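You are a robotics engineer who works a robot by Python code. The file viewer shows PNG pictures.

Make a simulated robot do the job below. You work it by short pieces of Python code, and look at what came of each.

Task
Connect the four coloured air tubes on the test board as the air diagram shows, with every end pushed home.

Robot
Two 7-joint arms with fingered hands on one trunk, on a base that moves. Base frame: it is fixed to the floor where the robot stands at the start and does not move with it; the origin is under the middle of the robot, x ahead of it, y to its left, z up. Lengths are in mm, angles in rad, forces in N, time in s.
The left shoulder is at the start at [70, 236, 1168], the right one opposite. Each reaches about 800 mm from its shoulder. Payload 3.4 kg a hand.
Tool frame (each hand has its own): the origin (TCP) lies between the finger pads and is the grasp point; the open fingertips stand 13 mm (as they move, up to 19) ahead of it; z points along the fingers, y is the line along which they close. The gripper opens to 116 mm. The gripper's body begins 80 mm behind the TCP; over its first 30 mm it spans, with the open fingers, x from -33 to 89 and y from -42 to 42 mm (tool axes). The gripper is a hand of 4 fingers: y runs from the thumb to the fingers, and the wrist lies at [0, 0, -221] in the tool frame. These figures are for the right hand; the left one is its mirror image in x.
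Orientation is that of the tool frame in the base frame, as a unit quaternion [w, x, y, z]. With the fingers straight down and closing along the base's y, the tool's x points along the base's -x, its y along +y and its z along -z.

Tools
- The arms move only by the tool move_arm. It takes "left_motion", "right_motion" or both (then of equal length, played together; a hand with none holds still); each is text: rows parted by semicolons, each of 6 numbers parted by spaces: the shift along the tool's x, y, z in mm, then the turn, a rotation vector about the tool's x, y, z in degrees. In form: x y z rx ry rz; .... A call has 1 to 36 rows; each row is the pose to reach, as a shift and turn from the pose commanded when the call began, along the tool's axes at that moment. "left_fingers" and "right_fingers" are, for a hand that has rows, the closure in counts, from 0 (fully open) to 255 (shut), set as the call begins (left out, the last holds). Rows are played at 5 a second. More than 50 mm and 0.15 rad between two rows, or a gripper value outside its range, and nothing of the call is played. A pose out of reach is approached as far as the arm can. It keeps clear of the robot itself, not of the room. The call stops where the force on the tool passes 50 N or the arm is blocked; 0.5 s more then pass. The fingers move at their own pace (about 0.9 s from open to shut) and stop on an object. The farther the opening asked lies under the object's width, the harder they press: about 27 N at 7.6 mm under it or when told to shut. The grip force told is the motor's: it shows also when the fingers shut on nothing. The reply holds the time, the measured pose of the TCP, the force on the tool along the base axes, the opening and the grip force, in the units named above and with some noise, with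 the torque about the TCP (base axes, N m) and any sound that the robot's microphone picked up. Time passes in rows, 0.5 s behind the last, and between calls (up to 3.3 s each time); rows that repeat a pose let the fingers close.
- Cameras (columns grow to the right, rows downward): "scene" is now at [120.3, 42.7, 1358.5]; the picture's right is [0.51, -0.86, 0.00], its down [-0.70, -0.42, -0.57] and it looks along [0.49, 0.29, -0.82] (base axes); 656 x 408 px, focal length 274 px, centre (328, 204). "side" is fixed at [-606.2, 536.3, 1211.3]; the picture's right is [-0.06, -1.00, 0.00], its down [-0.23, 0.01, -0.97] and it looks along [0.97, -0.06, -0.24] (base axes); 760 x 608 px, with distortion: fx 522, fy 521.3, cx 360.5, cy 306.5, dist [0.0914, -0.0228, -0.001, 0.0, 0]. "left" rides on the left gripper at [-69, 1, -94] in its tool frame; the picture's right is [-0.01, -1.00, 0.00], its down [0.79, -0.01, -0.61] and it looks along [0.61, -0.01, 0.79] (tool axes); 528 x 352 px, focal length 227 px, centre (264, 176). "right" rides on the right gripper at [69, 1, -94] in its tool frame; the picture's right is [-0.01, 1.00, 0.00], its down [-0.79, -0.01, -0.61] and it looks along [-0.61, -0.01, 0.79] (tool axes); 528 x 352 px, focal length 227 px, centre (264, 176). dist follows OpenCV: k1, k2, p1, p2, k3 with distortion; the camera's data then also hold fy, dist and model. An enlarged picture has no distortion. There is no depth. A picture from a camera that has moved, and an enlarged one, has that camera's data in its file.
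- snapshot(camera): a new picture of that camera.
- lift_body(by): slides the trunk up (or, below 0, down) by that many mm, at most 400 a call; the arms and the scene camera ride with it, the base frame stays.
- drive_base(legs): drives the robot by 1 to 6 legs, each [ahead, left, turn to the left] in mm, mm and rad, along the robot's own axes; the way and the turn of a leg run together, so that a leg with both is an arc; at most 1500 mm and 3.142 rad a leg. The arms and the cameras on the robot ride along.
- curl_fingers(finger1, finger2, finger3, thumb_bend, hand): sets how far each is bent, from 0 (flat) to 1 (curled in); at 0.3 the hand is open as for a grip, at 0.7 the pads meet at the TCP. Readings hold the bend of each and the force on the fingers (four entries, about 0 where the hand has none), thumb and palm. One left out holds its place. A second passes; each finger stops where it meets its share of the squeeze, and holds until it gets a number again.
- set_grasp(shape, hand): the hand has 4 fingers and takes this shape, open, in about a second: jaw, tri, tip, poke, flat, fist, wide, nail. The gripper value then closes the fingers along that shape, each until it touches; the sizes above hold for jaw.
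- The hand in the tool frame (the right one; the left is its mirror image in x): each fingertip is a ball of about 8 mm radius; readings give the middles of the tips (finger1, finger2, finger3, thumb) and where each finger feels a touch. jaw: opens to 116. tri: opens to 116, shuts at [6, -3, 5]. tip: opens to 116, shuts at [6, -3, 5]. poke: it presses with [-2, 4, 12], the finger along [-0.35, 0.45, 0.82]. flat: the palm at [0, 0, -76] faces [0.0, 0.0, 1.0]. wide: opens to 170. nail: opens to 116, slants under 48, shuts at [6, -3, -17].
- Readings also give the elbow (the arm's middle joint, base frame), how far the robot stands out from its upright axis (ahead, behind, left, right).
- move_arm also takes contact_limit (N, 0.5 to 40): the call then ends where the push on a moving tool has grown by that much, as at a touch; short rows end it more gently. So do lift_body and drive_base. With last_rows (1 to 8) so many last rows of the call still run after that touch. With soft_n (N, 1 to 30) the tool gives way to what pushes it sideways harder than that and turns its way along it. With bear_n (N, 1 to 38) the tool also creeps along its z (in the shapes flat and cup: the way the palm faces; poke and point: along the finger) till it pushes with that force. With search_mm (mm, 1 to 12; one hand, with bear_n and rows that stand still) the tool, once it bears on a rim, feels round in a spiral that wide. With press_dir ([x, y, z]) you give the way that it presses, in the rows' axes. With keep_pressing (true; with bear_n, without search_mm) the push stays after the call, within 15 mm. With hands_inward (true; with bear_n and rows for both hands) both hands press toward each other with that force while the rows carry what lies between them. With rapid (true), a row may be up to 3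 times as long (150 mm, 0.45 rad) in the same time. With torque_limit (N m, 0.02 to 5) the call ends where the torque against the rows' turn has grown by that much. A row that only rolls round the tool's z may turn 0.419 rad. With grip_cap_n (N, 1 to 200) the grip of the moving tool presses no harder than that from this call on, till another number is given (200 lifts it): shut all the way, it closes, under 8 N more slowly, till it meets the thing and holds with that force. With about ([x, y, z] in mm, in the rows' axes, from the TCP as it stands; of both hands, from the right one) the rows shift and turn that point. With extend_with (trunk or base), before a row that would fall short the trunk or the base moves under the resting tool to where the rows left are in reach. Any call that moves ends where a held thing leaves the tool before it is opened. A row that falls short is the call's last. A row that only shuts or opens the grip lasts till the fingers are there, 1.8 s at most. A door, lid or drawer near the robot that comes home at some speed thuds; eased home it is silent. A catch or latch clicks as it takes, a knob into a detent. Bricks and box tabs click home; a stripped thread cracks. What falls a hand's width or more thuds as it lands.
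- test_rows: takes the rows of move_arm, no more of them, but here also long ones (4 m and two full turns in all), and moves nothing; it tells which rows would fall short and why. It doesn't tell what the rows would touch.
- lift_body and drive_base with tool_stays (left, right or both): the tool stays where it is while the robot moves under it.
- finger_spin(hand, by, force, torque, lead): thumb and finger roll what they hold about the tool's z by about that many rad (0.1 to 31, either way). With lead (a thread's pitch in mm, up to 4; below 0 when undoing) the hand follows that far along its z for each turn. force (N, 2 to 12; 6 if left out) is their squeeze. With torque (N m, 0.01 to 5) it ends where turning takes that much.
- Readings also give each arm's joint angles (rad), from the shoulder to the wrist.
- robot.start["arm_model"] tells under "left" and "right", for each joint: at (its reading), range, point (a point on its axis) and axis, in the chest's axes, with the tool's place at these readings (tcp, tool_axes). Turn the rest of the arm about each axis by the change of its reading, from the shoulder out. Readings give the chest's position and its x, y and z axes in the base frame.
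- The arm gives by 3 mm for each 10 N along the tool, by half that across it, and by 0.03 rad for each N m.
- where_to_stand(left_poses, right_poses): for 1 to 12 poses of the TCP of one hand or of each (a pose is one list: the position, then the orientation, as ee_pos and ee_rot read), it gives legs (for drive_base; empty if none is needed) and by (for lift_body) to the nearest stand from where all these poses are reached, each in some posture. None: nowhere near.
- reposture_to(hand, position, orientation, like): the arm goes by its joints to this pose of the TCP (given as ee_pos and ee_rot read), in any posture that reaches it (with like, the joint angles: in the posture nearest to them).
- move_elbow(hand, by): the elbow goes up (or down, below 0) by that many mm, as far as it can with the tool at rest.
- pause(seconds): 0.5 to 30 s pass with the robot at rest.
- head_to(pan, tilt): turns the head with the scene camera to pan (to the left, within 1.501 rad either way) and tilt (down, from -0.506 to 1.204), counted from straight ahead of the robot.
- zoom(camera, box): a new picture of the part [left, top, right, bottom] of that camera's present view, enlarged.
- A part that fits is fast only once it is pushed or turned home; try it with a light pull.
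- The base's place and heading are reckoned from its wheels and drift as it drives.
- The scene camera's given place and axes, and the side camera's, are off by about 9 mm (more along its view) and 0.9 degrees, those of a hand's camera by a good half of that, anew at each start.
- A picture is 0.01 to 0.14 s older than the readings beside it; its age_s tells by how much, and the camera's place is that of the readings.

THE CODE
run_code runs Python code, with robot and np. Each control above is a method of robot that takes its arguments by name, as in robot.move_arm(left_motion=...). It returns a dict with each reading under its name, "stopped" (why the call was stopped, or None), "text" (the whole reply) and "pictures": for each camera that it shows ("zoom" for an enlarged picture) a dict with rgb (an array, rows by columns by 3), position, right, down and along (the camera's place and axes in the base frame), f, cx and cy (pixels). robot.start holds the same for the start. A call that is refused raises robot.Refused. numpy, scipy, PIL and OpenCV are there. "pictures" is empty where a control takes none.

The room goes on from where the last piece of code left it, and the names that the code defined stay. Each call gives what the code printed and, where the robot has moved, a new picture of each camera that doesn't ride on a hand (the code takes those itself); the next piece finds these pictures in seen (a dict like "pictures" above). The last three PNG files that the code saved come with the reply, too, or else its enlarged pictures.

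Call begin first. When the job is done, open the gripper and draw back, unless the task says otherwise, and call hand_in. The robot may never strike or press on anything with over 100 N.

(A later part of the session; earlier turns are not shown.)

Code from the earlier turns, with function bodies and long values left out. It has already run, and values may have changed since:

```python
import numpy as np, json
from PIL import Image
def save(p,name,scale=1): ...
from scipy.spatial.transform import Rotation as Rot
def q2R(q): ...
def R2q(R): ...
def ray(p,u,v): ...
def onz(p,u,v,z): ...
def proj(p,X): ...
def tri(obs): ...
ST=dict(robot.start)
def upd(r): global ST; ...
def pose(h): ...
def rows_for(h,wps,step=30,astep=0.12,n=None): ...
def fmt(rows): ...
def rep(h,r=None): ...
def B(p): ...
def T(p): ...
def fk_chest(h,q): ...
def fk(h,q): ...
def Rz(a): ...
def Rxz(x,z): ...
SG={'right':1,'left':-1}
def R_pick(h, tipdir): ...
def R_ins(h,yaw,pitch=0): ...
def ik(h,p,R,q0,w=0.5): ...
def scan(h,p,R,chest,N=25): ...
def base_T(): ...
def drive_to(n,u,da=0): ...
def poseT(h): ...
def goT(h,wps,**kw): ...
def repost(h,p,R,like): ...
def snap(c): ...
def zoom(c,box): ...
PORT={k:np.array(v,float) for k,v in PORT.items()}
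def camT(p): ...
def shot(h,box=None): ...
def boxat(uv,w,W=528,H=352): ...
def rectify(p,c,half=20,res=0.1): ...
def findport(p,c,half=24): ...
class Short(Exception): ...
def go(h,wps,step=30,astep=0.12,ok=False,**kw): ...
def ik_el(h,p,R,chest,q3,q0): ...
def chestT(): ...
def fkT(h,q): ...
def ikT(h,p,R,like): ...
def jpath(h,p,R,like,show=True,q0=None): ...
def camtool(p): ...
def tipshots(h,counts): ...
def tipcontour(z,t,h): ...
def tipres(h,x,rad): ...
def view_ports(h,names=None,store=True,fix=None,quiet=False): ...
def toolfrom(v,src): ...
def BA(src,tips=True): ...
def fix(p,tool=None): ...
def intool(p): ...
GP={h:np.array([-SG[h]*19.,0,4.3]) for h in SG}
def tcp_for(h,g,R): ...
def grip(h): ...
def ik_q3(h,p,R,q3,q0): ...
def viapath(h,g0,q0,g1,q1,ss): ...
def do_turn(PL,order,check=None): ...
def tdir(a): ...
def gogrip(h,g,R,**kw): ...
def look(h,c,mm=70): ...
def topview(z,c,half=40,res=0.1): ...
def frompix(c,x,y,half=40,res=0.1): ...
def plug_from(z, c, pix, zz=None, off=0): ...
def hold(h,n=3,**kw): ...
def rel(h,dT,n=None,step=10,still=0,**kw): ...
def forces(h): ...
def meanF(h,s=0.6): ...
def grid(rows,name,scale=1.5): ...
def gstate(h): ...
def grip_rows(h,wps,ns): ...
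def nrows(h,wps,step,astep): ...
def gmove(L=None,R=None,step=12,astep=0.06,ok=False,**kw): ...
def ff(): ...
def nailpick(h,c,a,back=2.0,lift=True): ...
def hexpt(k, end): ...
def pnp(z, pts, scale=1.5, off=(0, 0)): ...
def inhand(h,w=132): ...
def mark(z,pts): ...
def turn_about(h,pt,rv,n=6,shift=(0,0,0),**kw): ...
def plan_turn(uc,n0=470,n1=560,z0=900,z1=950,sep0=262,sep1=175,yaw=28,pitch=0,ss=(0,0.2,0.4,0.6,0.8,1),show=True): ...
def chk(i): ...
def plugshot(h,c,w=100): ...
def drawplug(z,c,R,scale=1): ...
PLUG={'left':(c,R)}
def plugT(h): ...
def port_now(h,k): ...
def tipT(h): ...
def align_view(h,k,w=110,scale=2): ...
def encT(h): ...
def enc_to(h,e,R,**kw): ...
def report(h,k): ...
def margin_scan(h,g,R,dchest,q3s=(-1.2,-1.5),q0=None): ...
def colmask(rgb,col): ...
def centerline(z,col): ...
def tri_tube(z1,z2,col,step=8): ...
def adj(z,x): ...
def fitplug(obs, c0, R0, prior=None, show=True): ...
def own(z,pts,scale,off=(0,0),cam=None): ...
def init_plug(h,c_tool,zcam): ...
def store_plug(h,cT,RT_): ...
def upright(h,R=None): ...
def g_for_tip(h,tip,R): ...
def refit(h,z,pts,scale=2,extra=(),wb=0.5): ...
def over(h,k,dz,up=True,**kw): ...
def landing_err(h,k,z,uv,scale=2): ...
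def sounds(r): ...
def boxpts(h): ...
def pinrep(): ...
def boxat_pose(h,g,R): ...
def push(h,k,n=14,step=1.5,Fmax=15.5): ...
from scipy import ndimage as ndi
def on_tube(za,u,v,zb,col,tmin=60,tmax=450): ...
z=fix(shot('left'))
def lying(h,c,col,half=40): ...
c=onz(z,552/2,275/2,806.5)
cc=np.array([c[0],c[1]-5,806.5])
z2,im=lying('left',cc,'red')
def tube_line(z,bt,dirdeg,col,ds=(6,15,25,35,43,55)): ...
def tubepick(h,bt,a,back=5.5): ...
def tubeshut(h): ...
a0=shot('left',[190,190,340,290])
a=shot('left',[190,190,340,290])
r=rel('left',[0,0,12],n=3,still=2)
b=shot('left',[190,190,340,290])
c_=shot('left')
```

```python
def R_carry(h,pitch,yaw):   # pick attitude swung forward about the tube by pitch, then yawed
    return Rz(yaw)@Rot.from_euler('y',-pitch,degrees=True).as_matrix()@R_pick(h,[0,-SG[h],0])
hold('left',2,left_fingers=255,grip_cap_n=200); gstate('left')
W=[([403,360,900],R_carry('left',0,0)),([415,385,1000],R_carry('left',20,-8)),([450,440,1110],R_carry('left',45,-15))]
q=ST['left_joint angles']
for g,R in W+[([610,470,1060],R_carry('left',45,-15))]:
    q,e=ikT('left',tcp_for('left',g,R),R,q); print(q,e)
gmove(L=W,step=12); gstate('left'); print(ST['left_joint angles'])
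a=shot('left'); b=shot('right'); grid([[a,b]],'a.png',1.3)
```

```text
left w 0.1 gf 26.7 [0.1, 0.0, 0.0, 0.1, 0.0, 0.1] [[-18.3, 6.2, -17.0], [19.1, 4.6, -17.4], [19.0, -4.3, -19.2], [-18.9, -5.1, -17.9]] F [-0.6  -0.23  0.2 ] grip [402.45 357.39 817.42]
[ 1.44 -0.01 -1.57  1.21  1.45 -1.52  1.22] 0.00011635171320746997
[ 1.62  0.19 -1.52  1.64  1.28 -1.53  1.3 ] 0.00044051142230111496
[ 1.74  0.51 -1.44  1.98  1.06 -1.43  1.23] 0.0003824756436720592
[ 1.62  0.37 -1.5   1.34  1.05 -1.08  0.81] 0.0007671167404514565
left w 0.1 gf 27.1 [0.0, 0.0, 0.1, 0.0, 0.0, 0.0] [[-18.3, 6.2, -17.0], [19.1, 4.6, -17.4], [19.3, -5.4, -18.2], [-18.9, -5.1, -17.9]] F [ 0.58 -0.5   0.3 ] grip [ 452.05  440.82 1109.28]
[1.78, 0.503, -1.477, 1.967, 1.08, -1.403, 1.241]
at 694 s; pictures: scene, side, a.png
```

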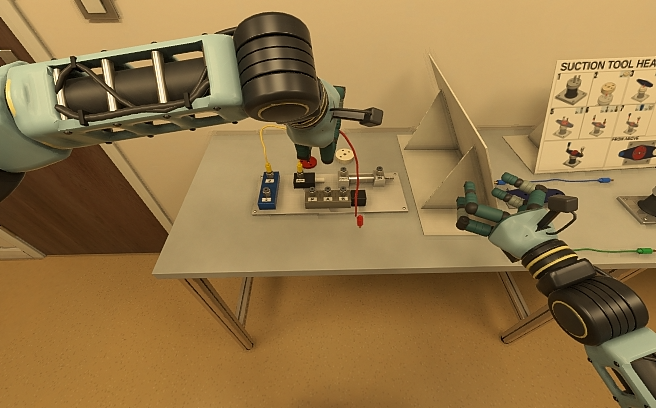

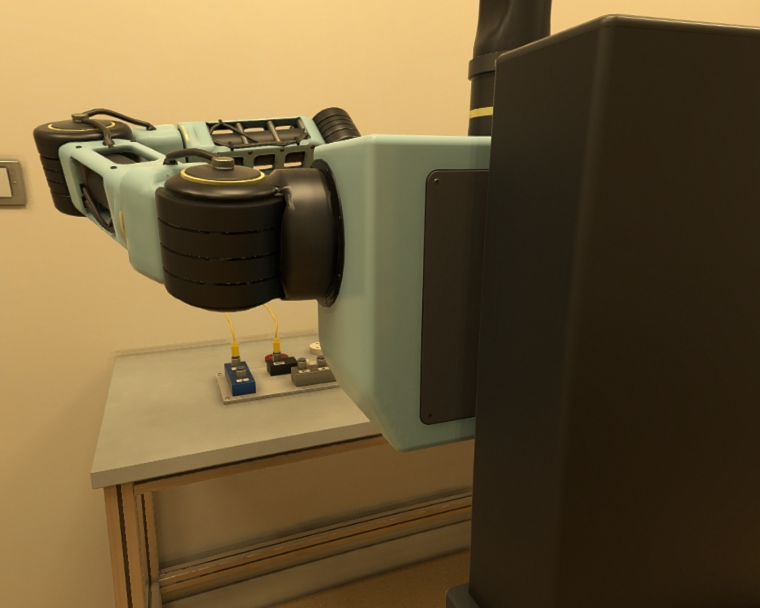

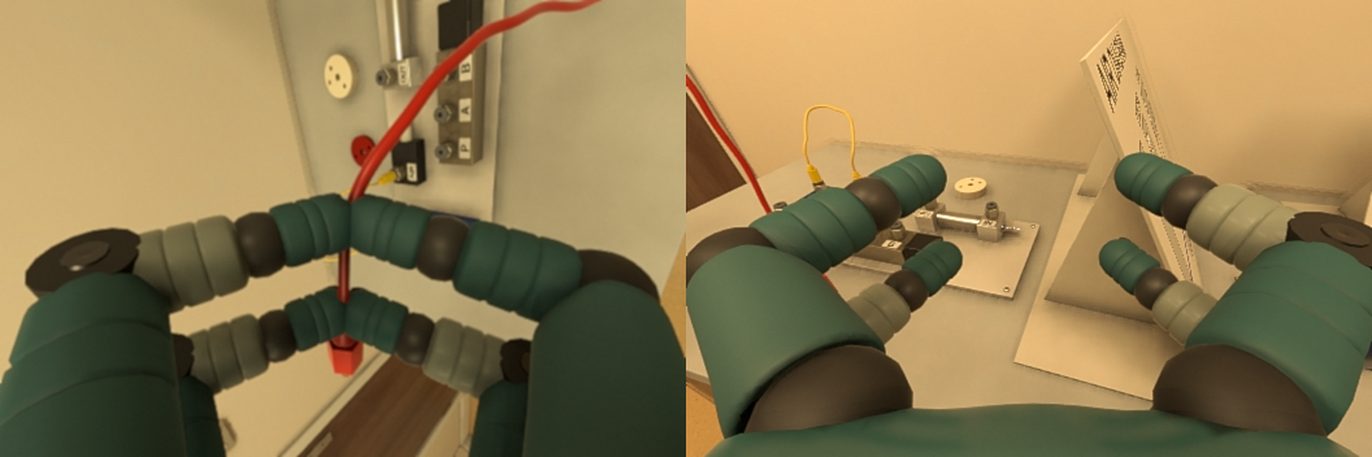

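```python
sc=shot('scene',[320,150,420,240]); zr=fix(shot('right'))
save(sc,'a.png',1)
m=colmask(sc['rgb'],'red'); cl=centerline(sc,'red'); print(cl[::30].round())
for u,v,w in cl[::30]: print([X.round() for X in on_tube(sc,u,v,zr,'red',200,800)])
```

```text
[[248.   0.  10.]
 [258.  30.  10.]
 [266.  60.   9.]
 [268.  90.   8.]
 [270. 120.   7.]
 [273. 150.   8.]
 [270. 180.   8.]
 [266. 210.   8.]
 [266. 240.   7.]
 [268. 270.   7.]
 [262. 300.  21.]
 [260. 330.  27.]]
[]
[]
[]
[array([ 435.,  364., 1040.])]
[array([ 433.,  362., 1025.])]
[array([ 433.,  360., 1009.])]
[array([433., 360., 991.])]
[array([432., 360., 975.])]
[]
[]
[]
[]
at 697 s; pictures: a.png
```

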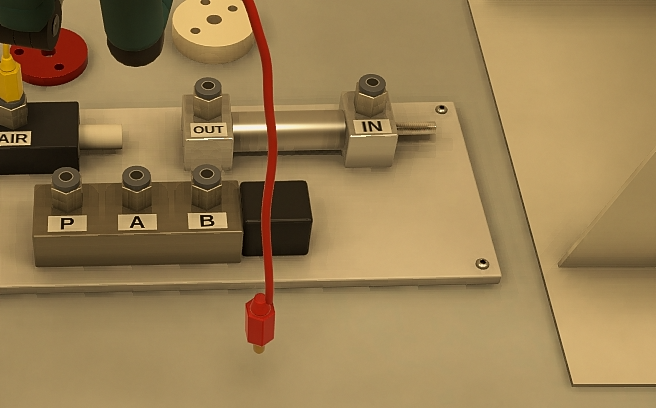

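```python
gl=grip('left'); Rl=poseT('left')[1]
Rr=R_ins('right',35,0); f=tdir(35); l=tdir(125)
c0=np.array([482,360,940.])
gmove(L=[(gl+[50,0,0],Rl)],R=[(c0-60*f-25*l,Rr)],step=10,right_fingers=100); robot.pause(seconds=2)
print(ST['right_joint angles'],T(ST['right_elbow']))
v1=fix(shot('right'))
gmove(R=[(c0-60*f+20*l,Rr)],step=10); robot.pause(seconds=0.5)
v2=fix(shot('right')); grid([[v1,v2]],'a.png',1.4)
```

```text
[-0.054, 0.654, -0.407, 2.093, 0.482, -0.14, 1.655] [ 22.67  22.25 935.8 ]
at 709 s; pictures: scene, side, a.png
```

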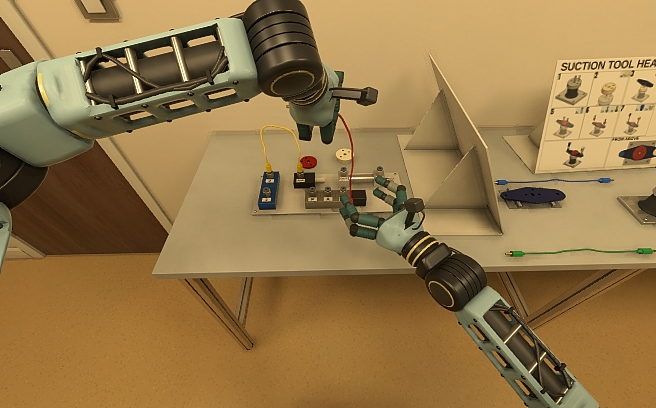

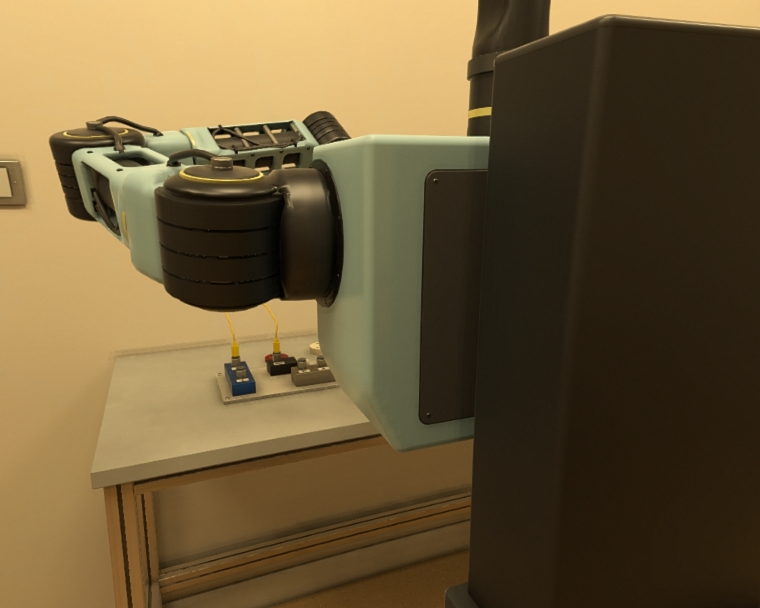

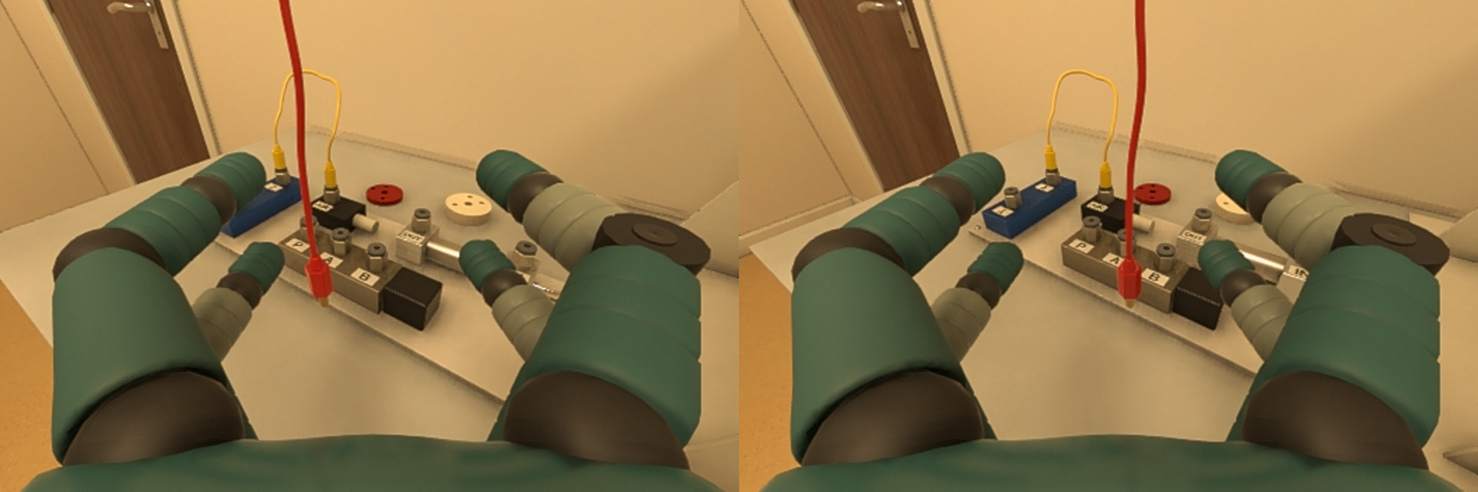

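```python
P=tri_tube(v1,v2,'red',step=8); print(P.round(1))
i=np.nonzero(P[:,3]>6)[0][0]; b0=P[i-1,:3]; print(b0)
def views2(h,b0,R,back=35,lat=22):
    f_=R[:,2].copy(); l_=np.cross([0,0,1],f_); out=[]
    for s in(1,-1):
        gmove(**{h[0].upper():[(b0-back*f_+s*lat*l_+[0,0,5],R)]},step=10); robot.pause(seconds=0.5)
        out.append(look(h,b0+[0,0,8],100))
    return out
w1,w2=views2('right',b0,Rr); grid([[w1,w2]],'a.png',1.4)
P=tri_tube(w1,w2,'red',step=10); print(P.round(1))
```

```text
[[ 481.8  370.3 1023.2    3.1]
 [ 482.   370.2 1019.8    2.6]
 [ 481.5  369.7 1016.4    2.7]
 [ 481.3  368.8 1012.9    2.7]
 [ 482.4  369.2 1009.1    2.8]
 [ 481.9  368.6 1005.3    2.8]
 [ 482.3  368.3 1001.3    2.9]
 [ 482.5  368.5  997.2    2.9]
 [ 481.7  368.2  993.     2.4]
 [ 481.7  368.6  988.5    3. ]
 [ 481.7  369.   983.9    2.5]
 [ 480.8  369.   979.2    2.5]
 [ 481.3  370.6  973.8    2.6]
 [ 480.3  370.5  968.8    2.6]
 [ 479.3  370.5  963.7    2.7]
 [ 479.2  370.5  958.1    2.7]
 [ 462.2  352.2  963.8    2.9]
 [ 461.   350.5  959.6    2.4]
 [ 477.9  370.   940.1    3.6]
 [ 480.1  371.6  931.6    3.8]
 [ 477.6  369.6  926.5    4.6]
 [ 477.7  369.3  919.     3.9]
 [ 477.1  368.2  912.     3.2]
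 [ 476.2  367.4  904.7    6.5]
 [ 476.5  367.3  895.9   14.2]
 [ 479.2  368.5  883.9   14.1]
 [ 477.7  367.   876.2   12.5]]
[477.08 368.17 912.02]
[[479.8 368.9 967.2   3.5]
 [480.2 369.3 964.8   3.5]
 [479.8 369.3 962.6   3.3]
 [479.8 369.4 960.2   3.6]
 [479.8 369.5 957.8   3.4]
 [479.5 369.4 955.4   3.4]
 [479.5 369.4 952.9   3.5]
 [479.4 369.2 950.3   3.3]
 [479.3 369.2 947.7   3.3]
 [479.4 369.3 944.9   3.4]
 [476.2 366.1 944.3  12.3]
 [474.5 364.5 942.7  15.7]
 [473.8 363.9 940.4  14.8]
 [474.2 364.4 937.2   6.9]
 [478.  368.  931.2   3.5]
 [477.6 367.7 928.3   3.3]
 [477.5 367.6 925.2   3.3]
 [477.6 367.8 921.7   3.7]
 [477.2 367.3 918.7   3.7]
 [477.4 367.4 915.    3.2]
 [478.  367.7 910.9   3.3]
 [479.2 368.1 906.2   3.6]
 [481.4 369.1 900.3   6.9]
 [480.1 368.3 897.5  11.7]
 [479.3 367.6 894.2  14.3]
 [480.8 368.1 888.5  14.4]
 [480.6 367.8 884.3  14.3]
 [480.2 367.2 880.3  14.4]
 [479.6 366.9 876.2  14.6]
 [475.7 364.6 876.1  10. ]]
at 713 s; pictures: scene, side, a.png
```

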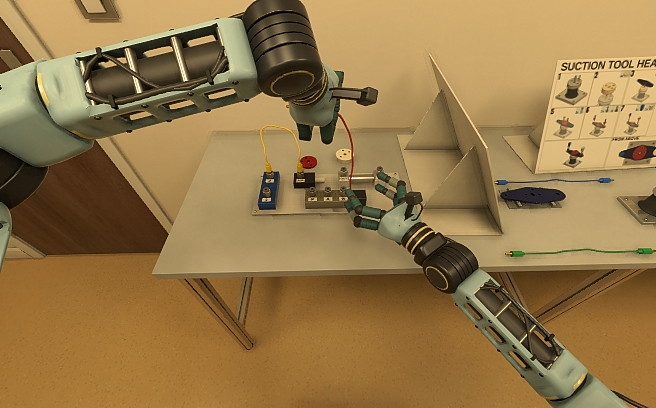

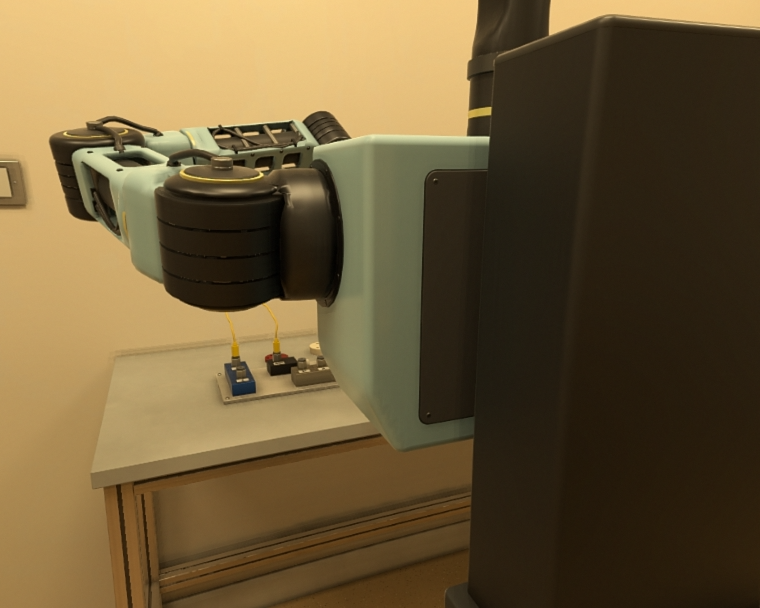

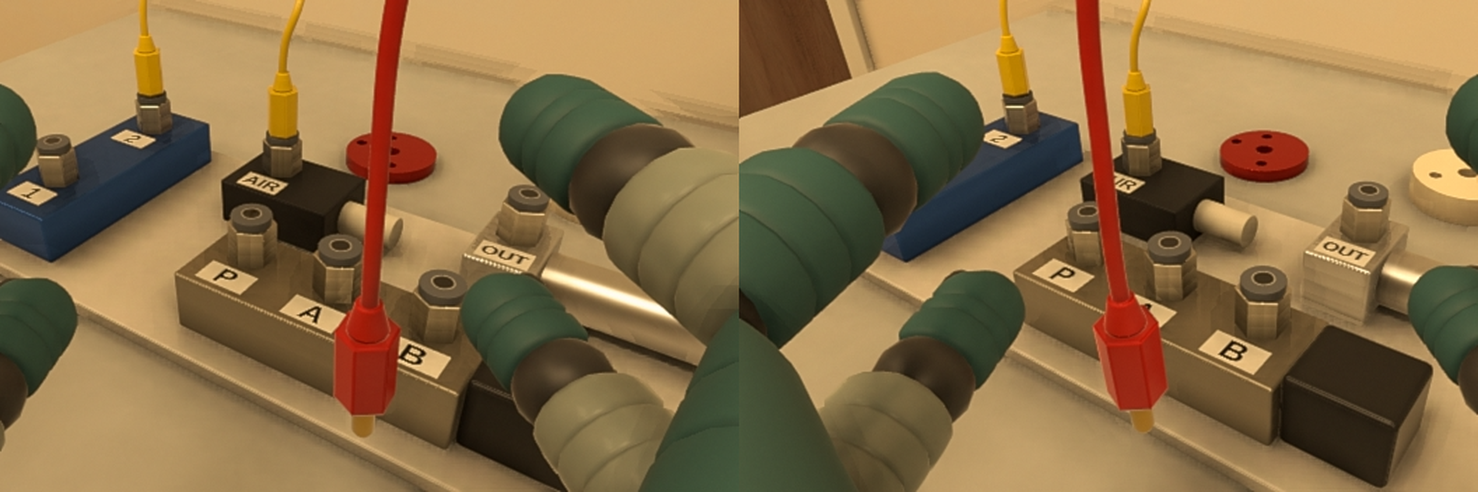

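```python
bt,e=tri([(w1,371/1.4,308/1.4),(w2,(1119-739)/1.4,300/1.4)]); print(bt,e)
g=np.array([478.4,367.9,bt[2]+5.5]); Rr=R_ins('right',35,2)
gmove(R=[(g-30*f,Rr),(g+0.5*f,Rr)],step=6,right_fingers=170); hold('right',2,right_fingers=205)
z=shot('right',[190,110,370,230]); a=mark(z,[GP['right'],GP['right']*[-1,1,1]])
Image.fromarray(a).resize((1056,704),Image.LANCZOS).save('a.png'); print(grip('right'),g)
```

```text
[475.71 365.89 906.9 ] [0.8, 0.8]
[477.65 368.66 910.96] [478.4 367.9 912.4]
at 717 s; pictures: scene, side, a.png
```

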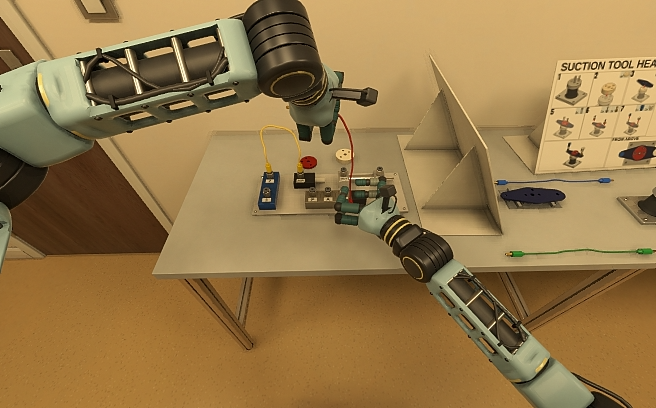

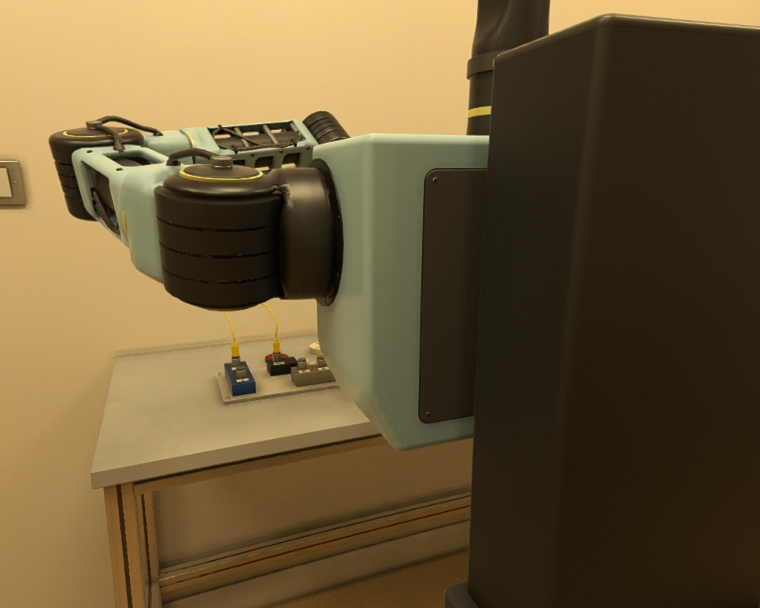

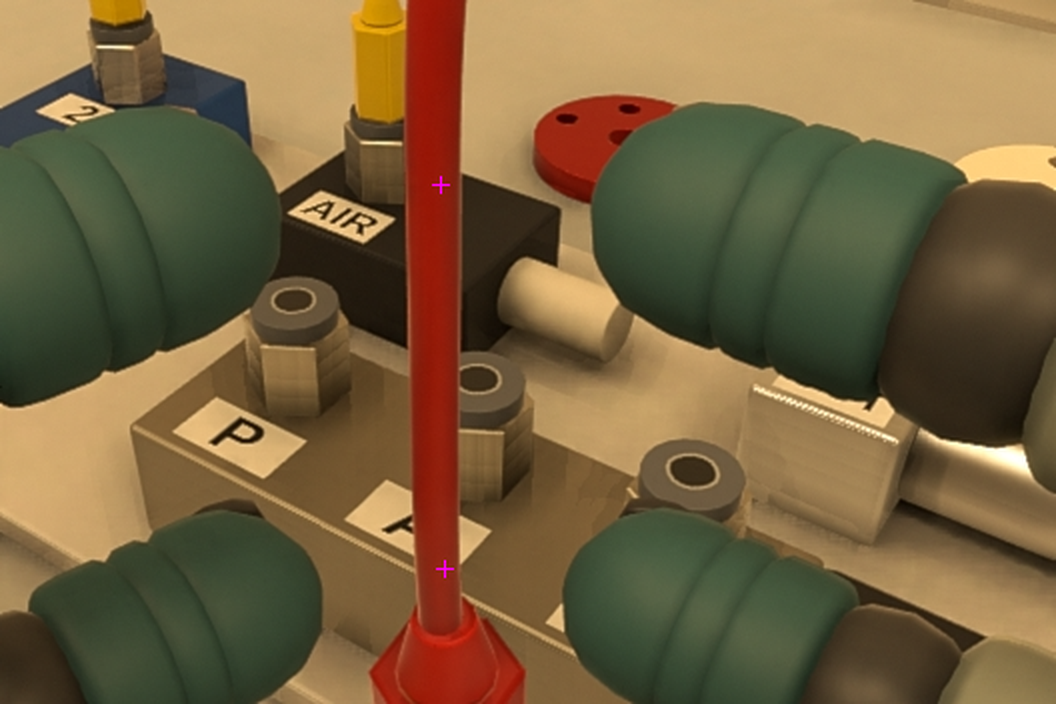

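```python
z=shot('right',[215,195,320,265]); save(z,'a.png',2)
```

```text
at 717 s; pictures: a.png
```

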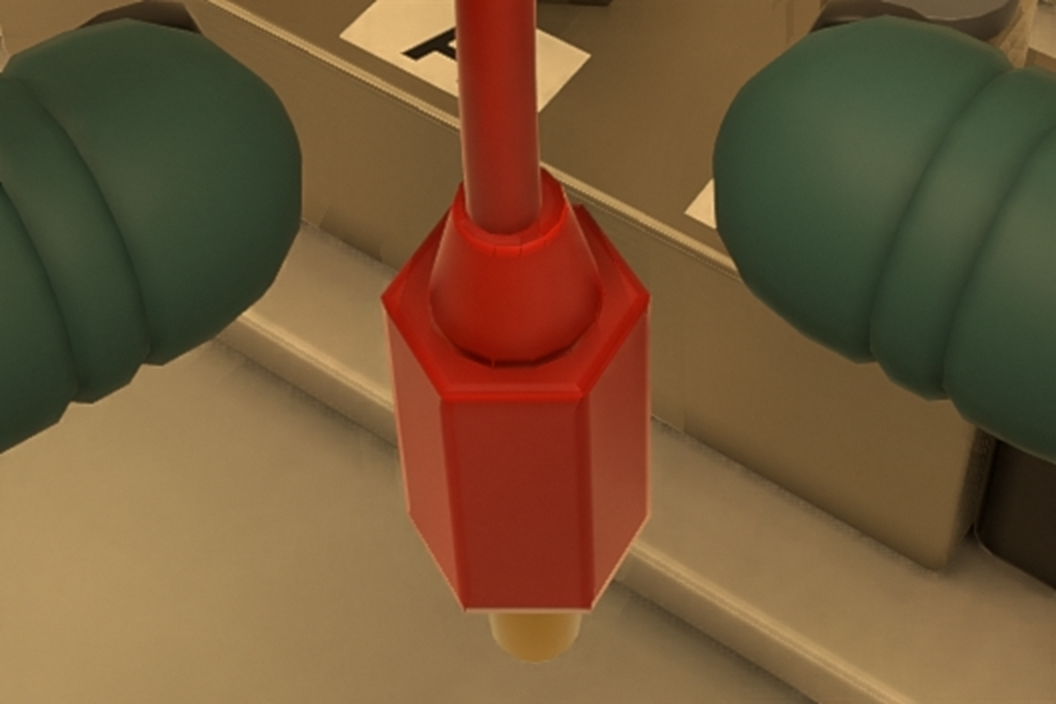

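```python
pts=[(5,-1,581,204),(0,-1,650,298),(1,-1,582,398),(2,-1,443,400),(3,-1,382,299),(0,1,649,515),(1,1,591,609),(2,1,465,610),(3,1,408,513)]
c,R=pnp(intool(z),pts,2); btl=c-19*R[:,2]; print('boot top in tool',btl)
```

```text
centre [-45.47   0.66 -10.75] axis [-0.997, 0.035, 0.07] theta 4.0 err px 1.0
boot top in tool [-26.53   0.   -12.08]
at 717 s; pictures: none, as the robot has not moved
```

```python
rel('right',1.5*f+[0,0,-2.0],n=2,still=1)
r=hold('right',6,right_fingers=255,grip_cap_n=200); gstate('right')
z=shot('right',[215,195,320,265]); save(z,'a.png',2); save(shot('right'),'b.png',1.3)
```

```text
right w 0.0 gf 12.3 [0.0, 0.0, 0.0, 0.0, 0.1, 0.0] [[19.2, 6.5, -15.9], [-18.6, 5.7, -16.6], [-18.6, -5.3, -16.3], [19.4, -4.4, -16.4]] F [-0.17  0.79  0.5 ] grip [478.39 368.55 910.77]
at 720 s; pictures: scene, side, a.png, b.png
```

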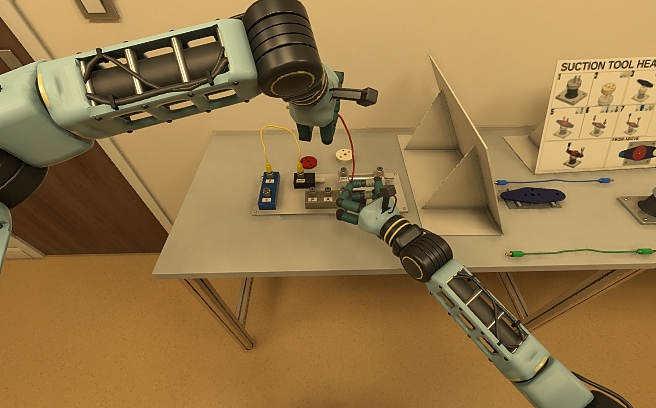

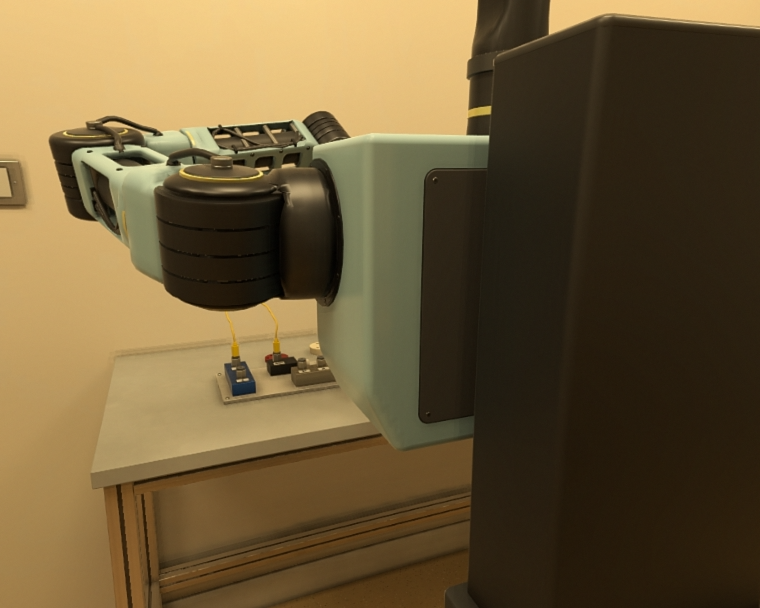

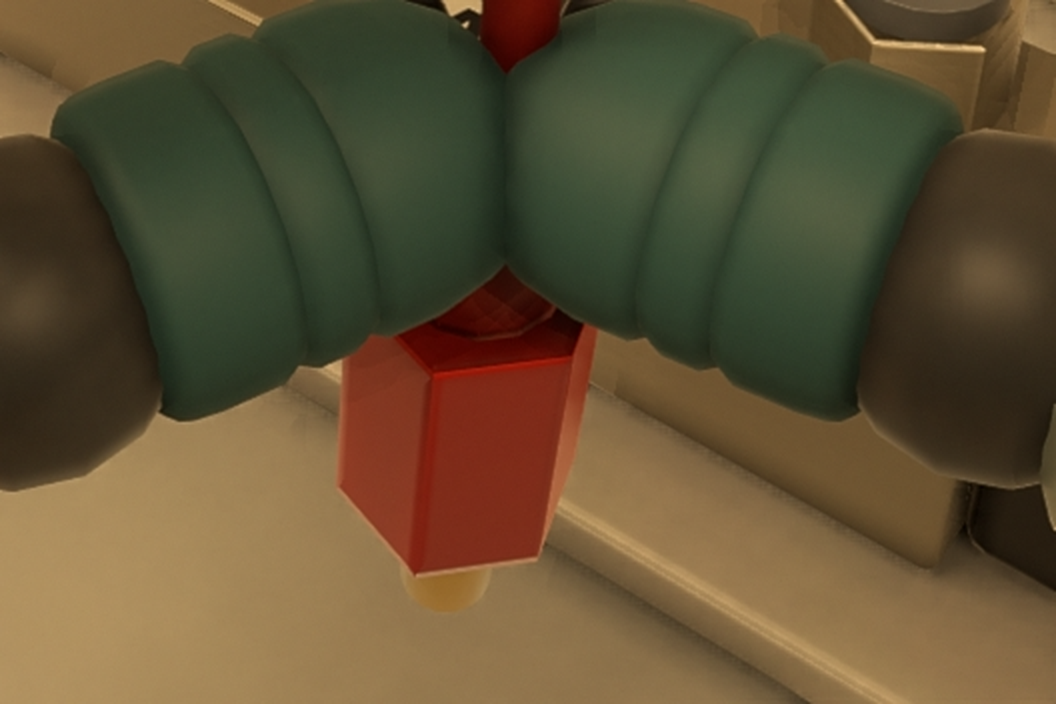

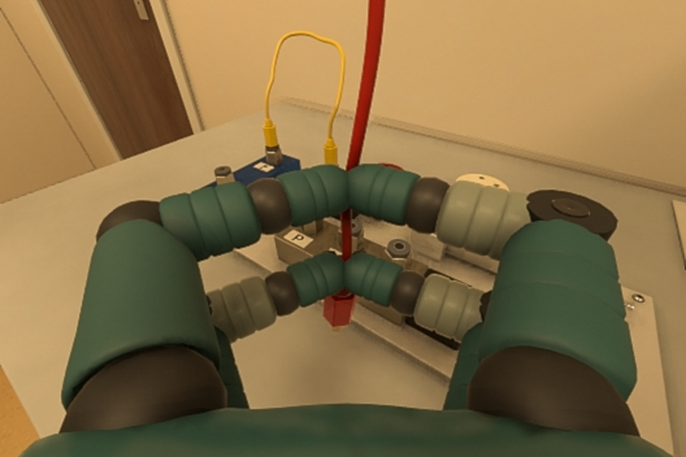

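```python
PLUG['right']=(c+np.array([1.5,0,0]),R)
refit('right',z,[(1,-1,573,358),(2,-1,432,375),(1,1,539,560),(2,1,415,575),(3,1,339,487)],wb=1.5)
Rr=upright('right'); print(Rr[:,2],Rr[:,1])
gl=grip('left'); gr=grip('right'); Rl=poseT('left')[1]; R0=poseT('right')[1]
g2=g_for_tip('right',PORT['OUT']+[0,0,22],Rr); print(g2)
gmove(L=[(gl+[0,0,0],Rl),([540,450,1100],Rl),([612,460,1080],Rl)],R=[(gr+[0,0,25],R0),([550,370,945],Rr),(g2,Rr)],step=8)
print(ST['right_joint angles'],ST['left_joint angles'],forces('right'),forces('left'))
s,X=port_now('right','OUT'); print(s,X,X-PORT['OUT'])
z,im=align_view('right','OUT'); Image.fromarray(im).save('a.png')
```

```text
fit centre [478.91 371.7  886.66] axis [ 0.02  0.1  -0.99] res 0.7
in tool [-43.01  -2.37  -9.91] [-0.99 -0.08  0.11] boot top [-24.18  -0.91 -12.06]
[ 0.81  0.57 -0.11] [ 0.58 -0.81  0.08]
[633.18 373.26 928.53]
[0.791, 0.382, -0.923, 1.229, 0.799, -0.098, 1.504] [1.66, 0.333, -1.494, 1.306, 1.079, -1.108, 0.806] [-0.03 -0.41  0.2 ] [ 0.38  0.19 -0.4 ]
0.9242027401924133 [632.57 373.98 856.21] [-0.6  0.1  0. ]
at 726 s; pictures: scene, side, a.png
```

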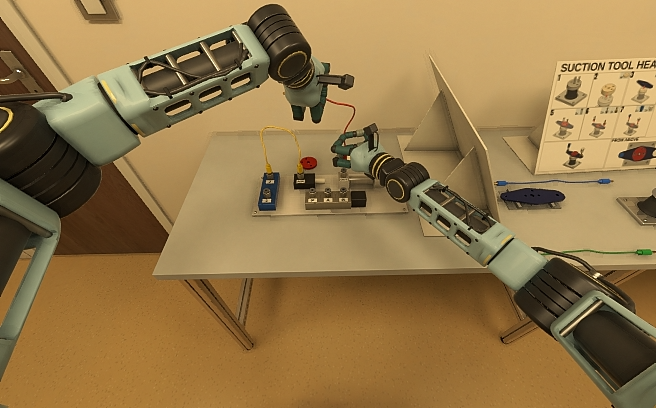

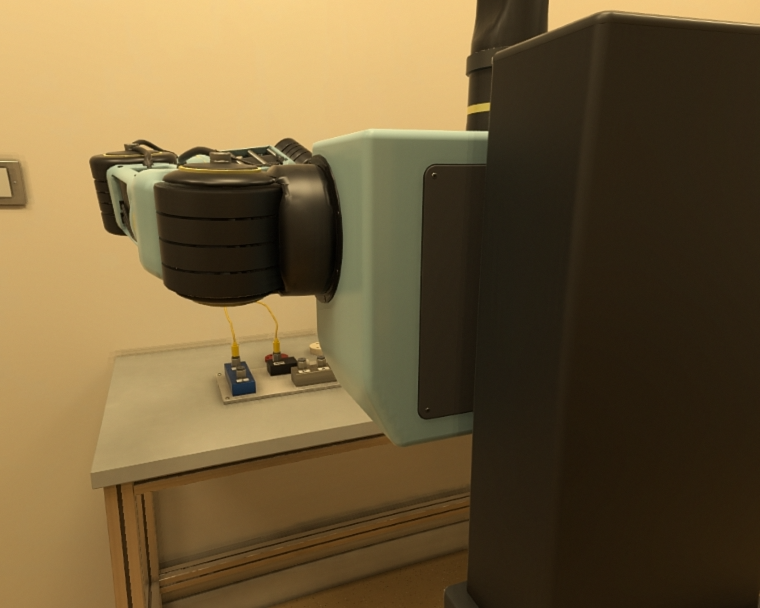

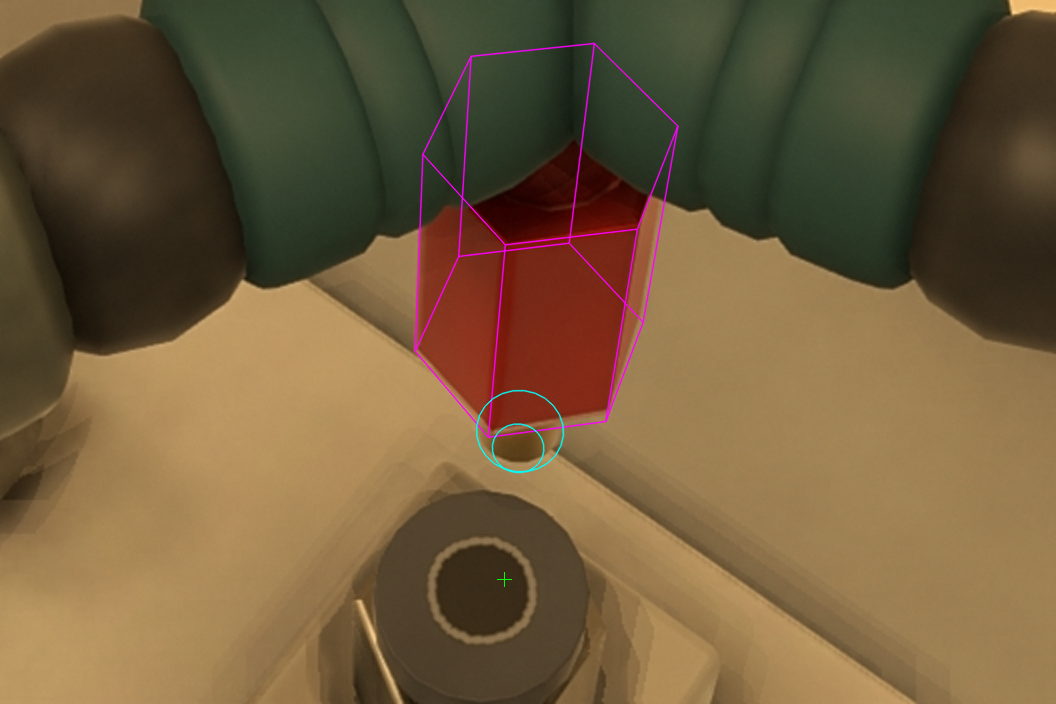

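```python
refit('right',z,[(1,-1,643,227),(2,-1,510,247),(1,1,608,411),(2,1,492,433),(3,1,417,349)],wb=1.0)
PORT['OUT']=X.copy()
Rr=upright('right')
gmove(L=[([612,460,1065],Rl)],R=[(g_for_tip('right',X+[0,0,6],Rr),Rr)],step=4); hold('right',1)
z,im=align_view('right','OUT'); Image.fromarray(im).save('a.png'); report('right','OUT'); print(boxpts('right').round())
```

```text
fit centre [634.37 373.08 902.94] axis [ 0.02  0.02 -1.  ] res 0.6
in tool [-43.02  -2.34  -9.63] [-0.99 -0.08  0.13] boot top [-24.25  -0.84 -12.17]
rel. hole (fwd,left,up): plug [ 0.66 -0.46 31.95] tip [ 0.55 -0.45  5.95] axis [-0.  0. -1.] pads [ 0.64 -0.88 56.32] enc [ 5.85  2.15 93.83]
[[553. 362. 886.]
 [525. 342. 891.]
 [576. 330. 889.]
 [548. 310. 894.]]
at 728 s; pictures: scene, side, a.png
```

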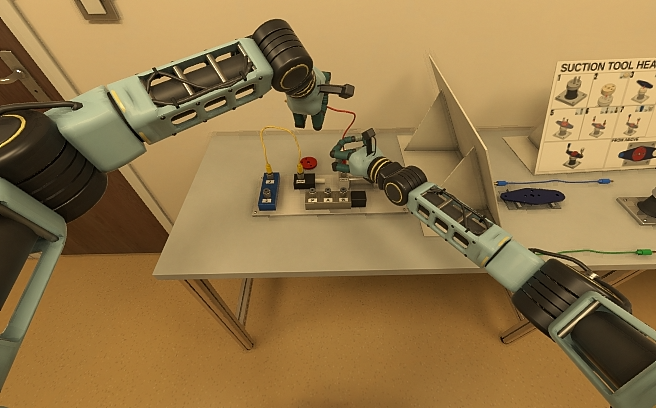

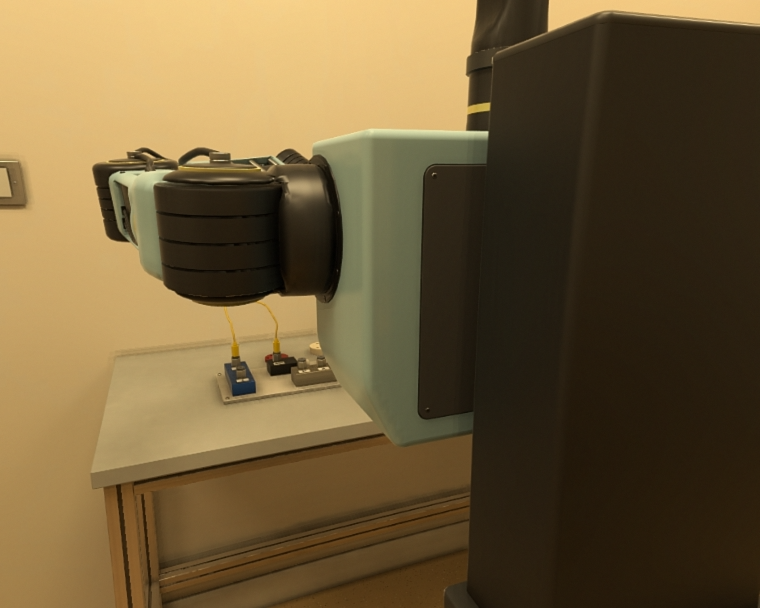

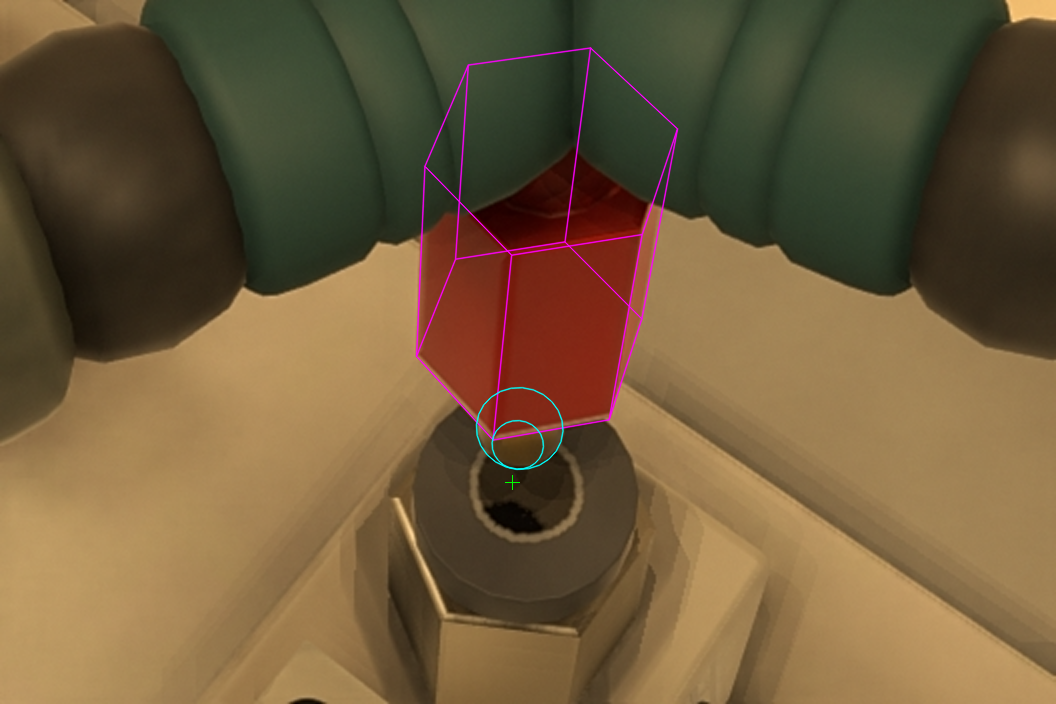

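```python
d=landing_err('right','OUT',z,(526,489))
rel('right',[d[0],d[1],-2.5],n=2,still=1)
r=rel('right',[0,0,-8],n=8,contact_limit=3); print(r['stopped'],meanF('right')); report('right','OUT')
z,im=align_view('right','OUT'); Image.fromarray(im).save('a.png')
```

```text
err [ 0.18 -1.05 -5.95]
None [0.27 0.19 1.  ]
rel. hole (fwd,left,up): plug [-1.3  -1.17 21.92] tip [-1.36 -1.15 -4.08] axis [-0.  0. -1.] pads [-1.36 -1.59 46.28] enc [ 3.77  1.43 83.81]
at 732 s; pictures: scene, side, a.png
```

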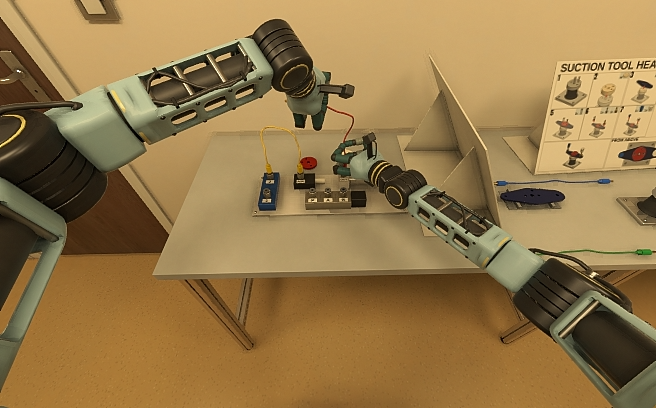

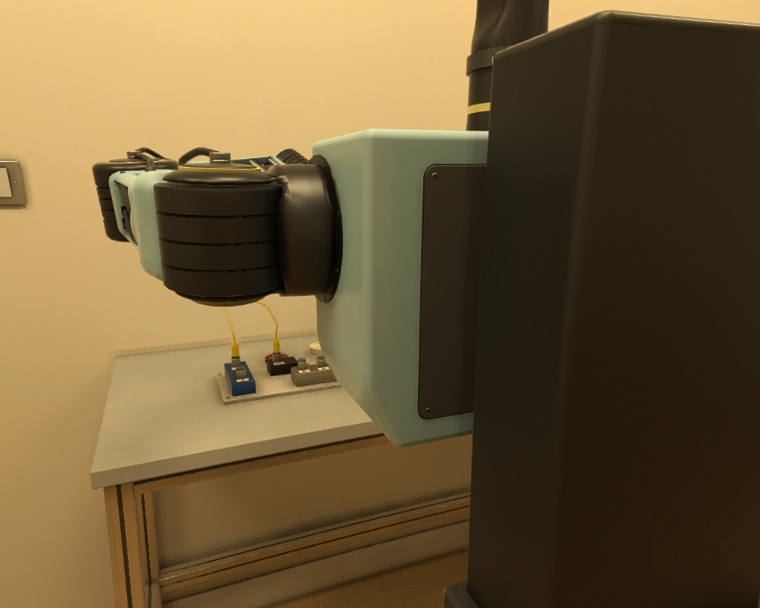

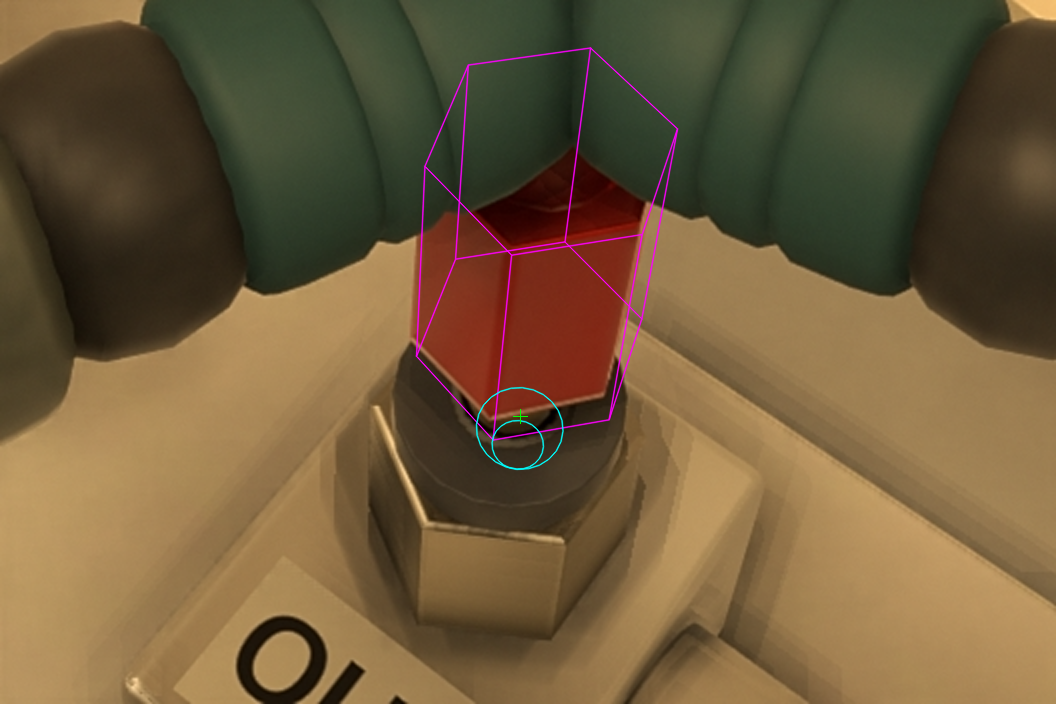

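```python
rel('right',1.6*f+0.8*l,n=2,still=1)
push('right','OUT',n=16)
z,im=align_view('right','OUT'); Image.fromarray(im).save('a.png'); gstate('right')
```

```text
0 None [ 0.8  0.2 44.5] F [-0.02 -0.08  1.61] None
1 None [ 1.   0.5 44.5] F [-0.23  0.11  3.  ] None
2 None [ 1.6  0.  41.3] F [ 0.21 -0.    2.97] None
3 None [ 2.1  0.6 40.8] F [-0.12  0.15  3.99] None
4 None [ 1.3  0.1 39.3] F [-0.2  -0.58  5.27] None
5 None [ 1.6  0.6 38.9] F [-0.65 -0.37  6.47] None
6 None [ 1.6  1.2 39.2] F [-0.46 -0.21  8.18] None
7 None [ 2.1 -0.  37.9] F [-0.49 -0.19  9.61] None
8 None [ 2.4  1.3 39.1] F [-1.46 -1.44 11.97] None
9 None [ 0.7  0.9 36.6] F [-1.03 -0.56 13.51] None
10 None [ 2.4  0.3 35.2] F [-1.03 -1.01 12.4 ] snap
11 None [ 1.9  0.3 34.7] F [-1.27 -1.33 10.49] None
12 None [ 1.4  0.4 33.6] F [-1.56 -1.93 12.52] None
13 None [ 1.2  0.3 33.3] F [-1.1  -0.97 15.03] None
14 None [ 1.   0.3 31.8] F [-1.34 -1.85 18.13] None
right w 0.0 gf 5.5 [0.0, 4.3, 5.5, 0.0, 0.0, 0.0] [[19.1, 8.0, -15.7], [-18.9, 5.9, -17.0], [-19.5, -6.0, -17.3], [18.8, -4.9, -15.5]] F [-1.94 -2.11 18.8 ] grip [633.54 374.24 888.05]
at 752 s; pictures: scene, side, a.png
```

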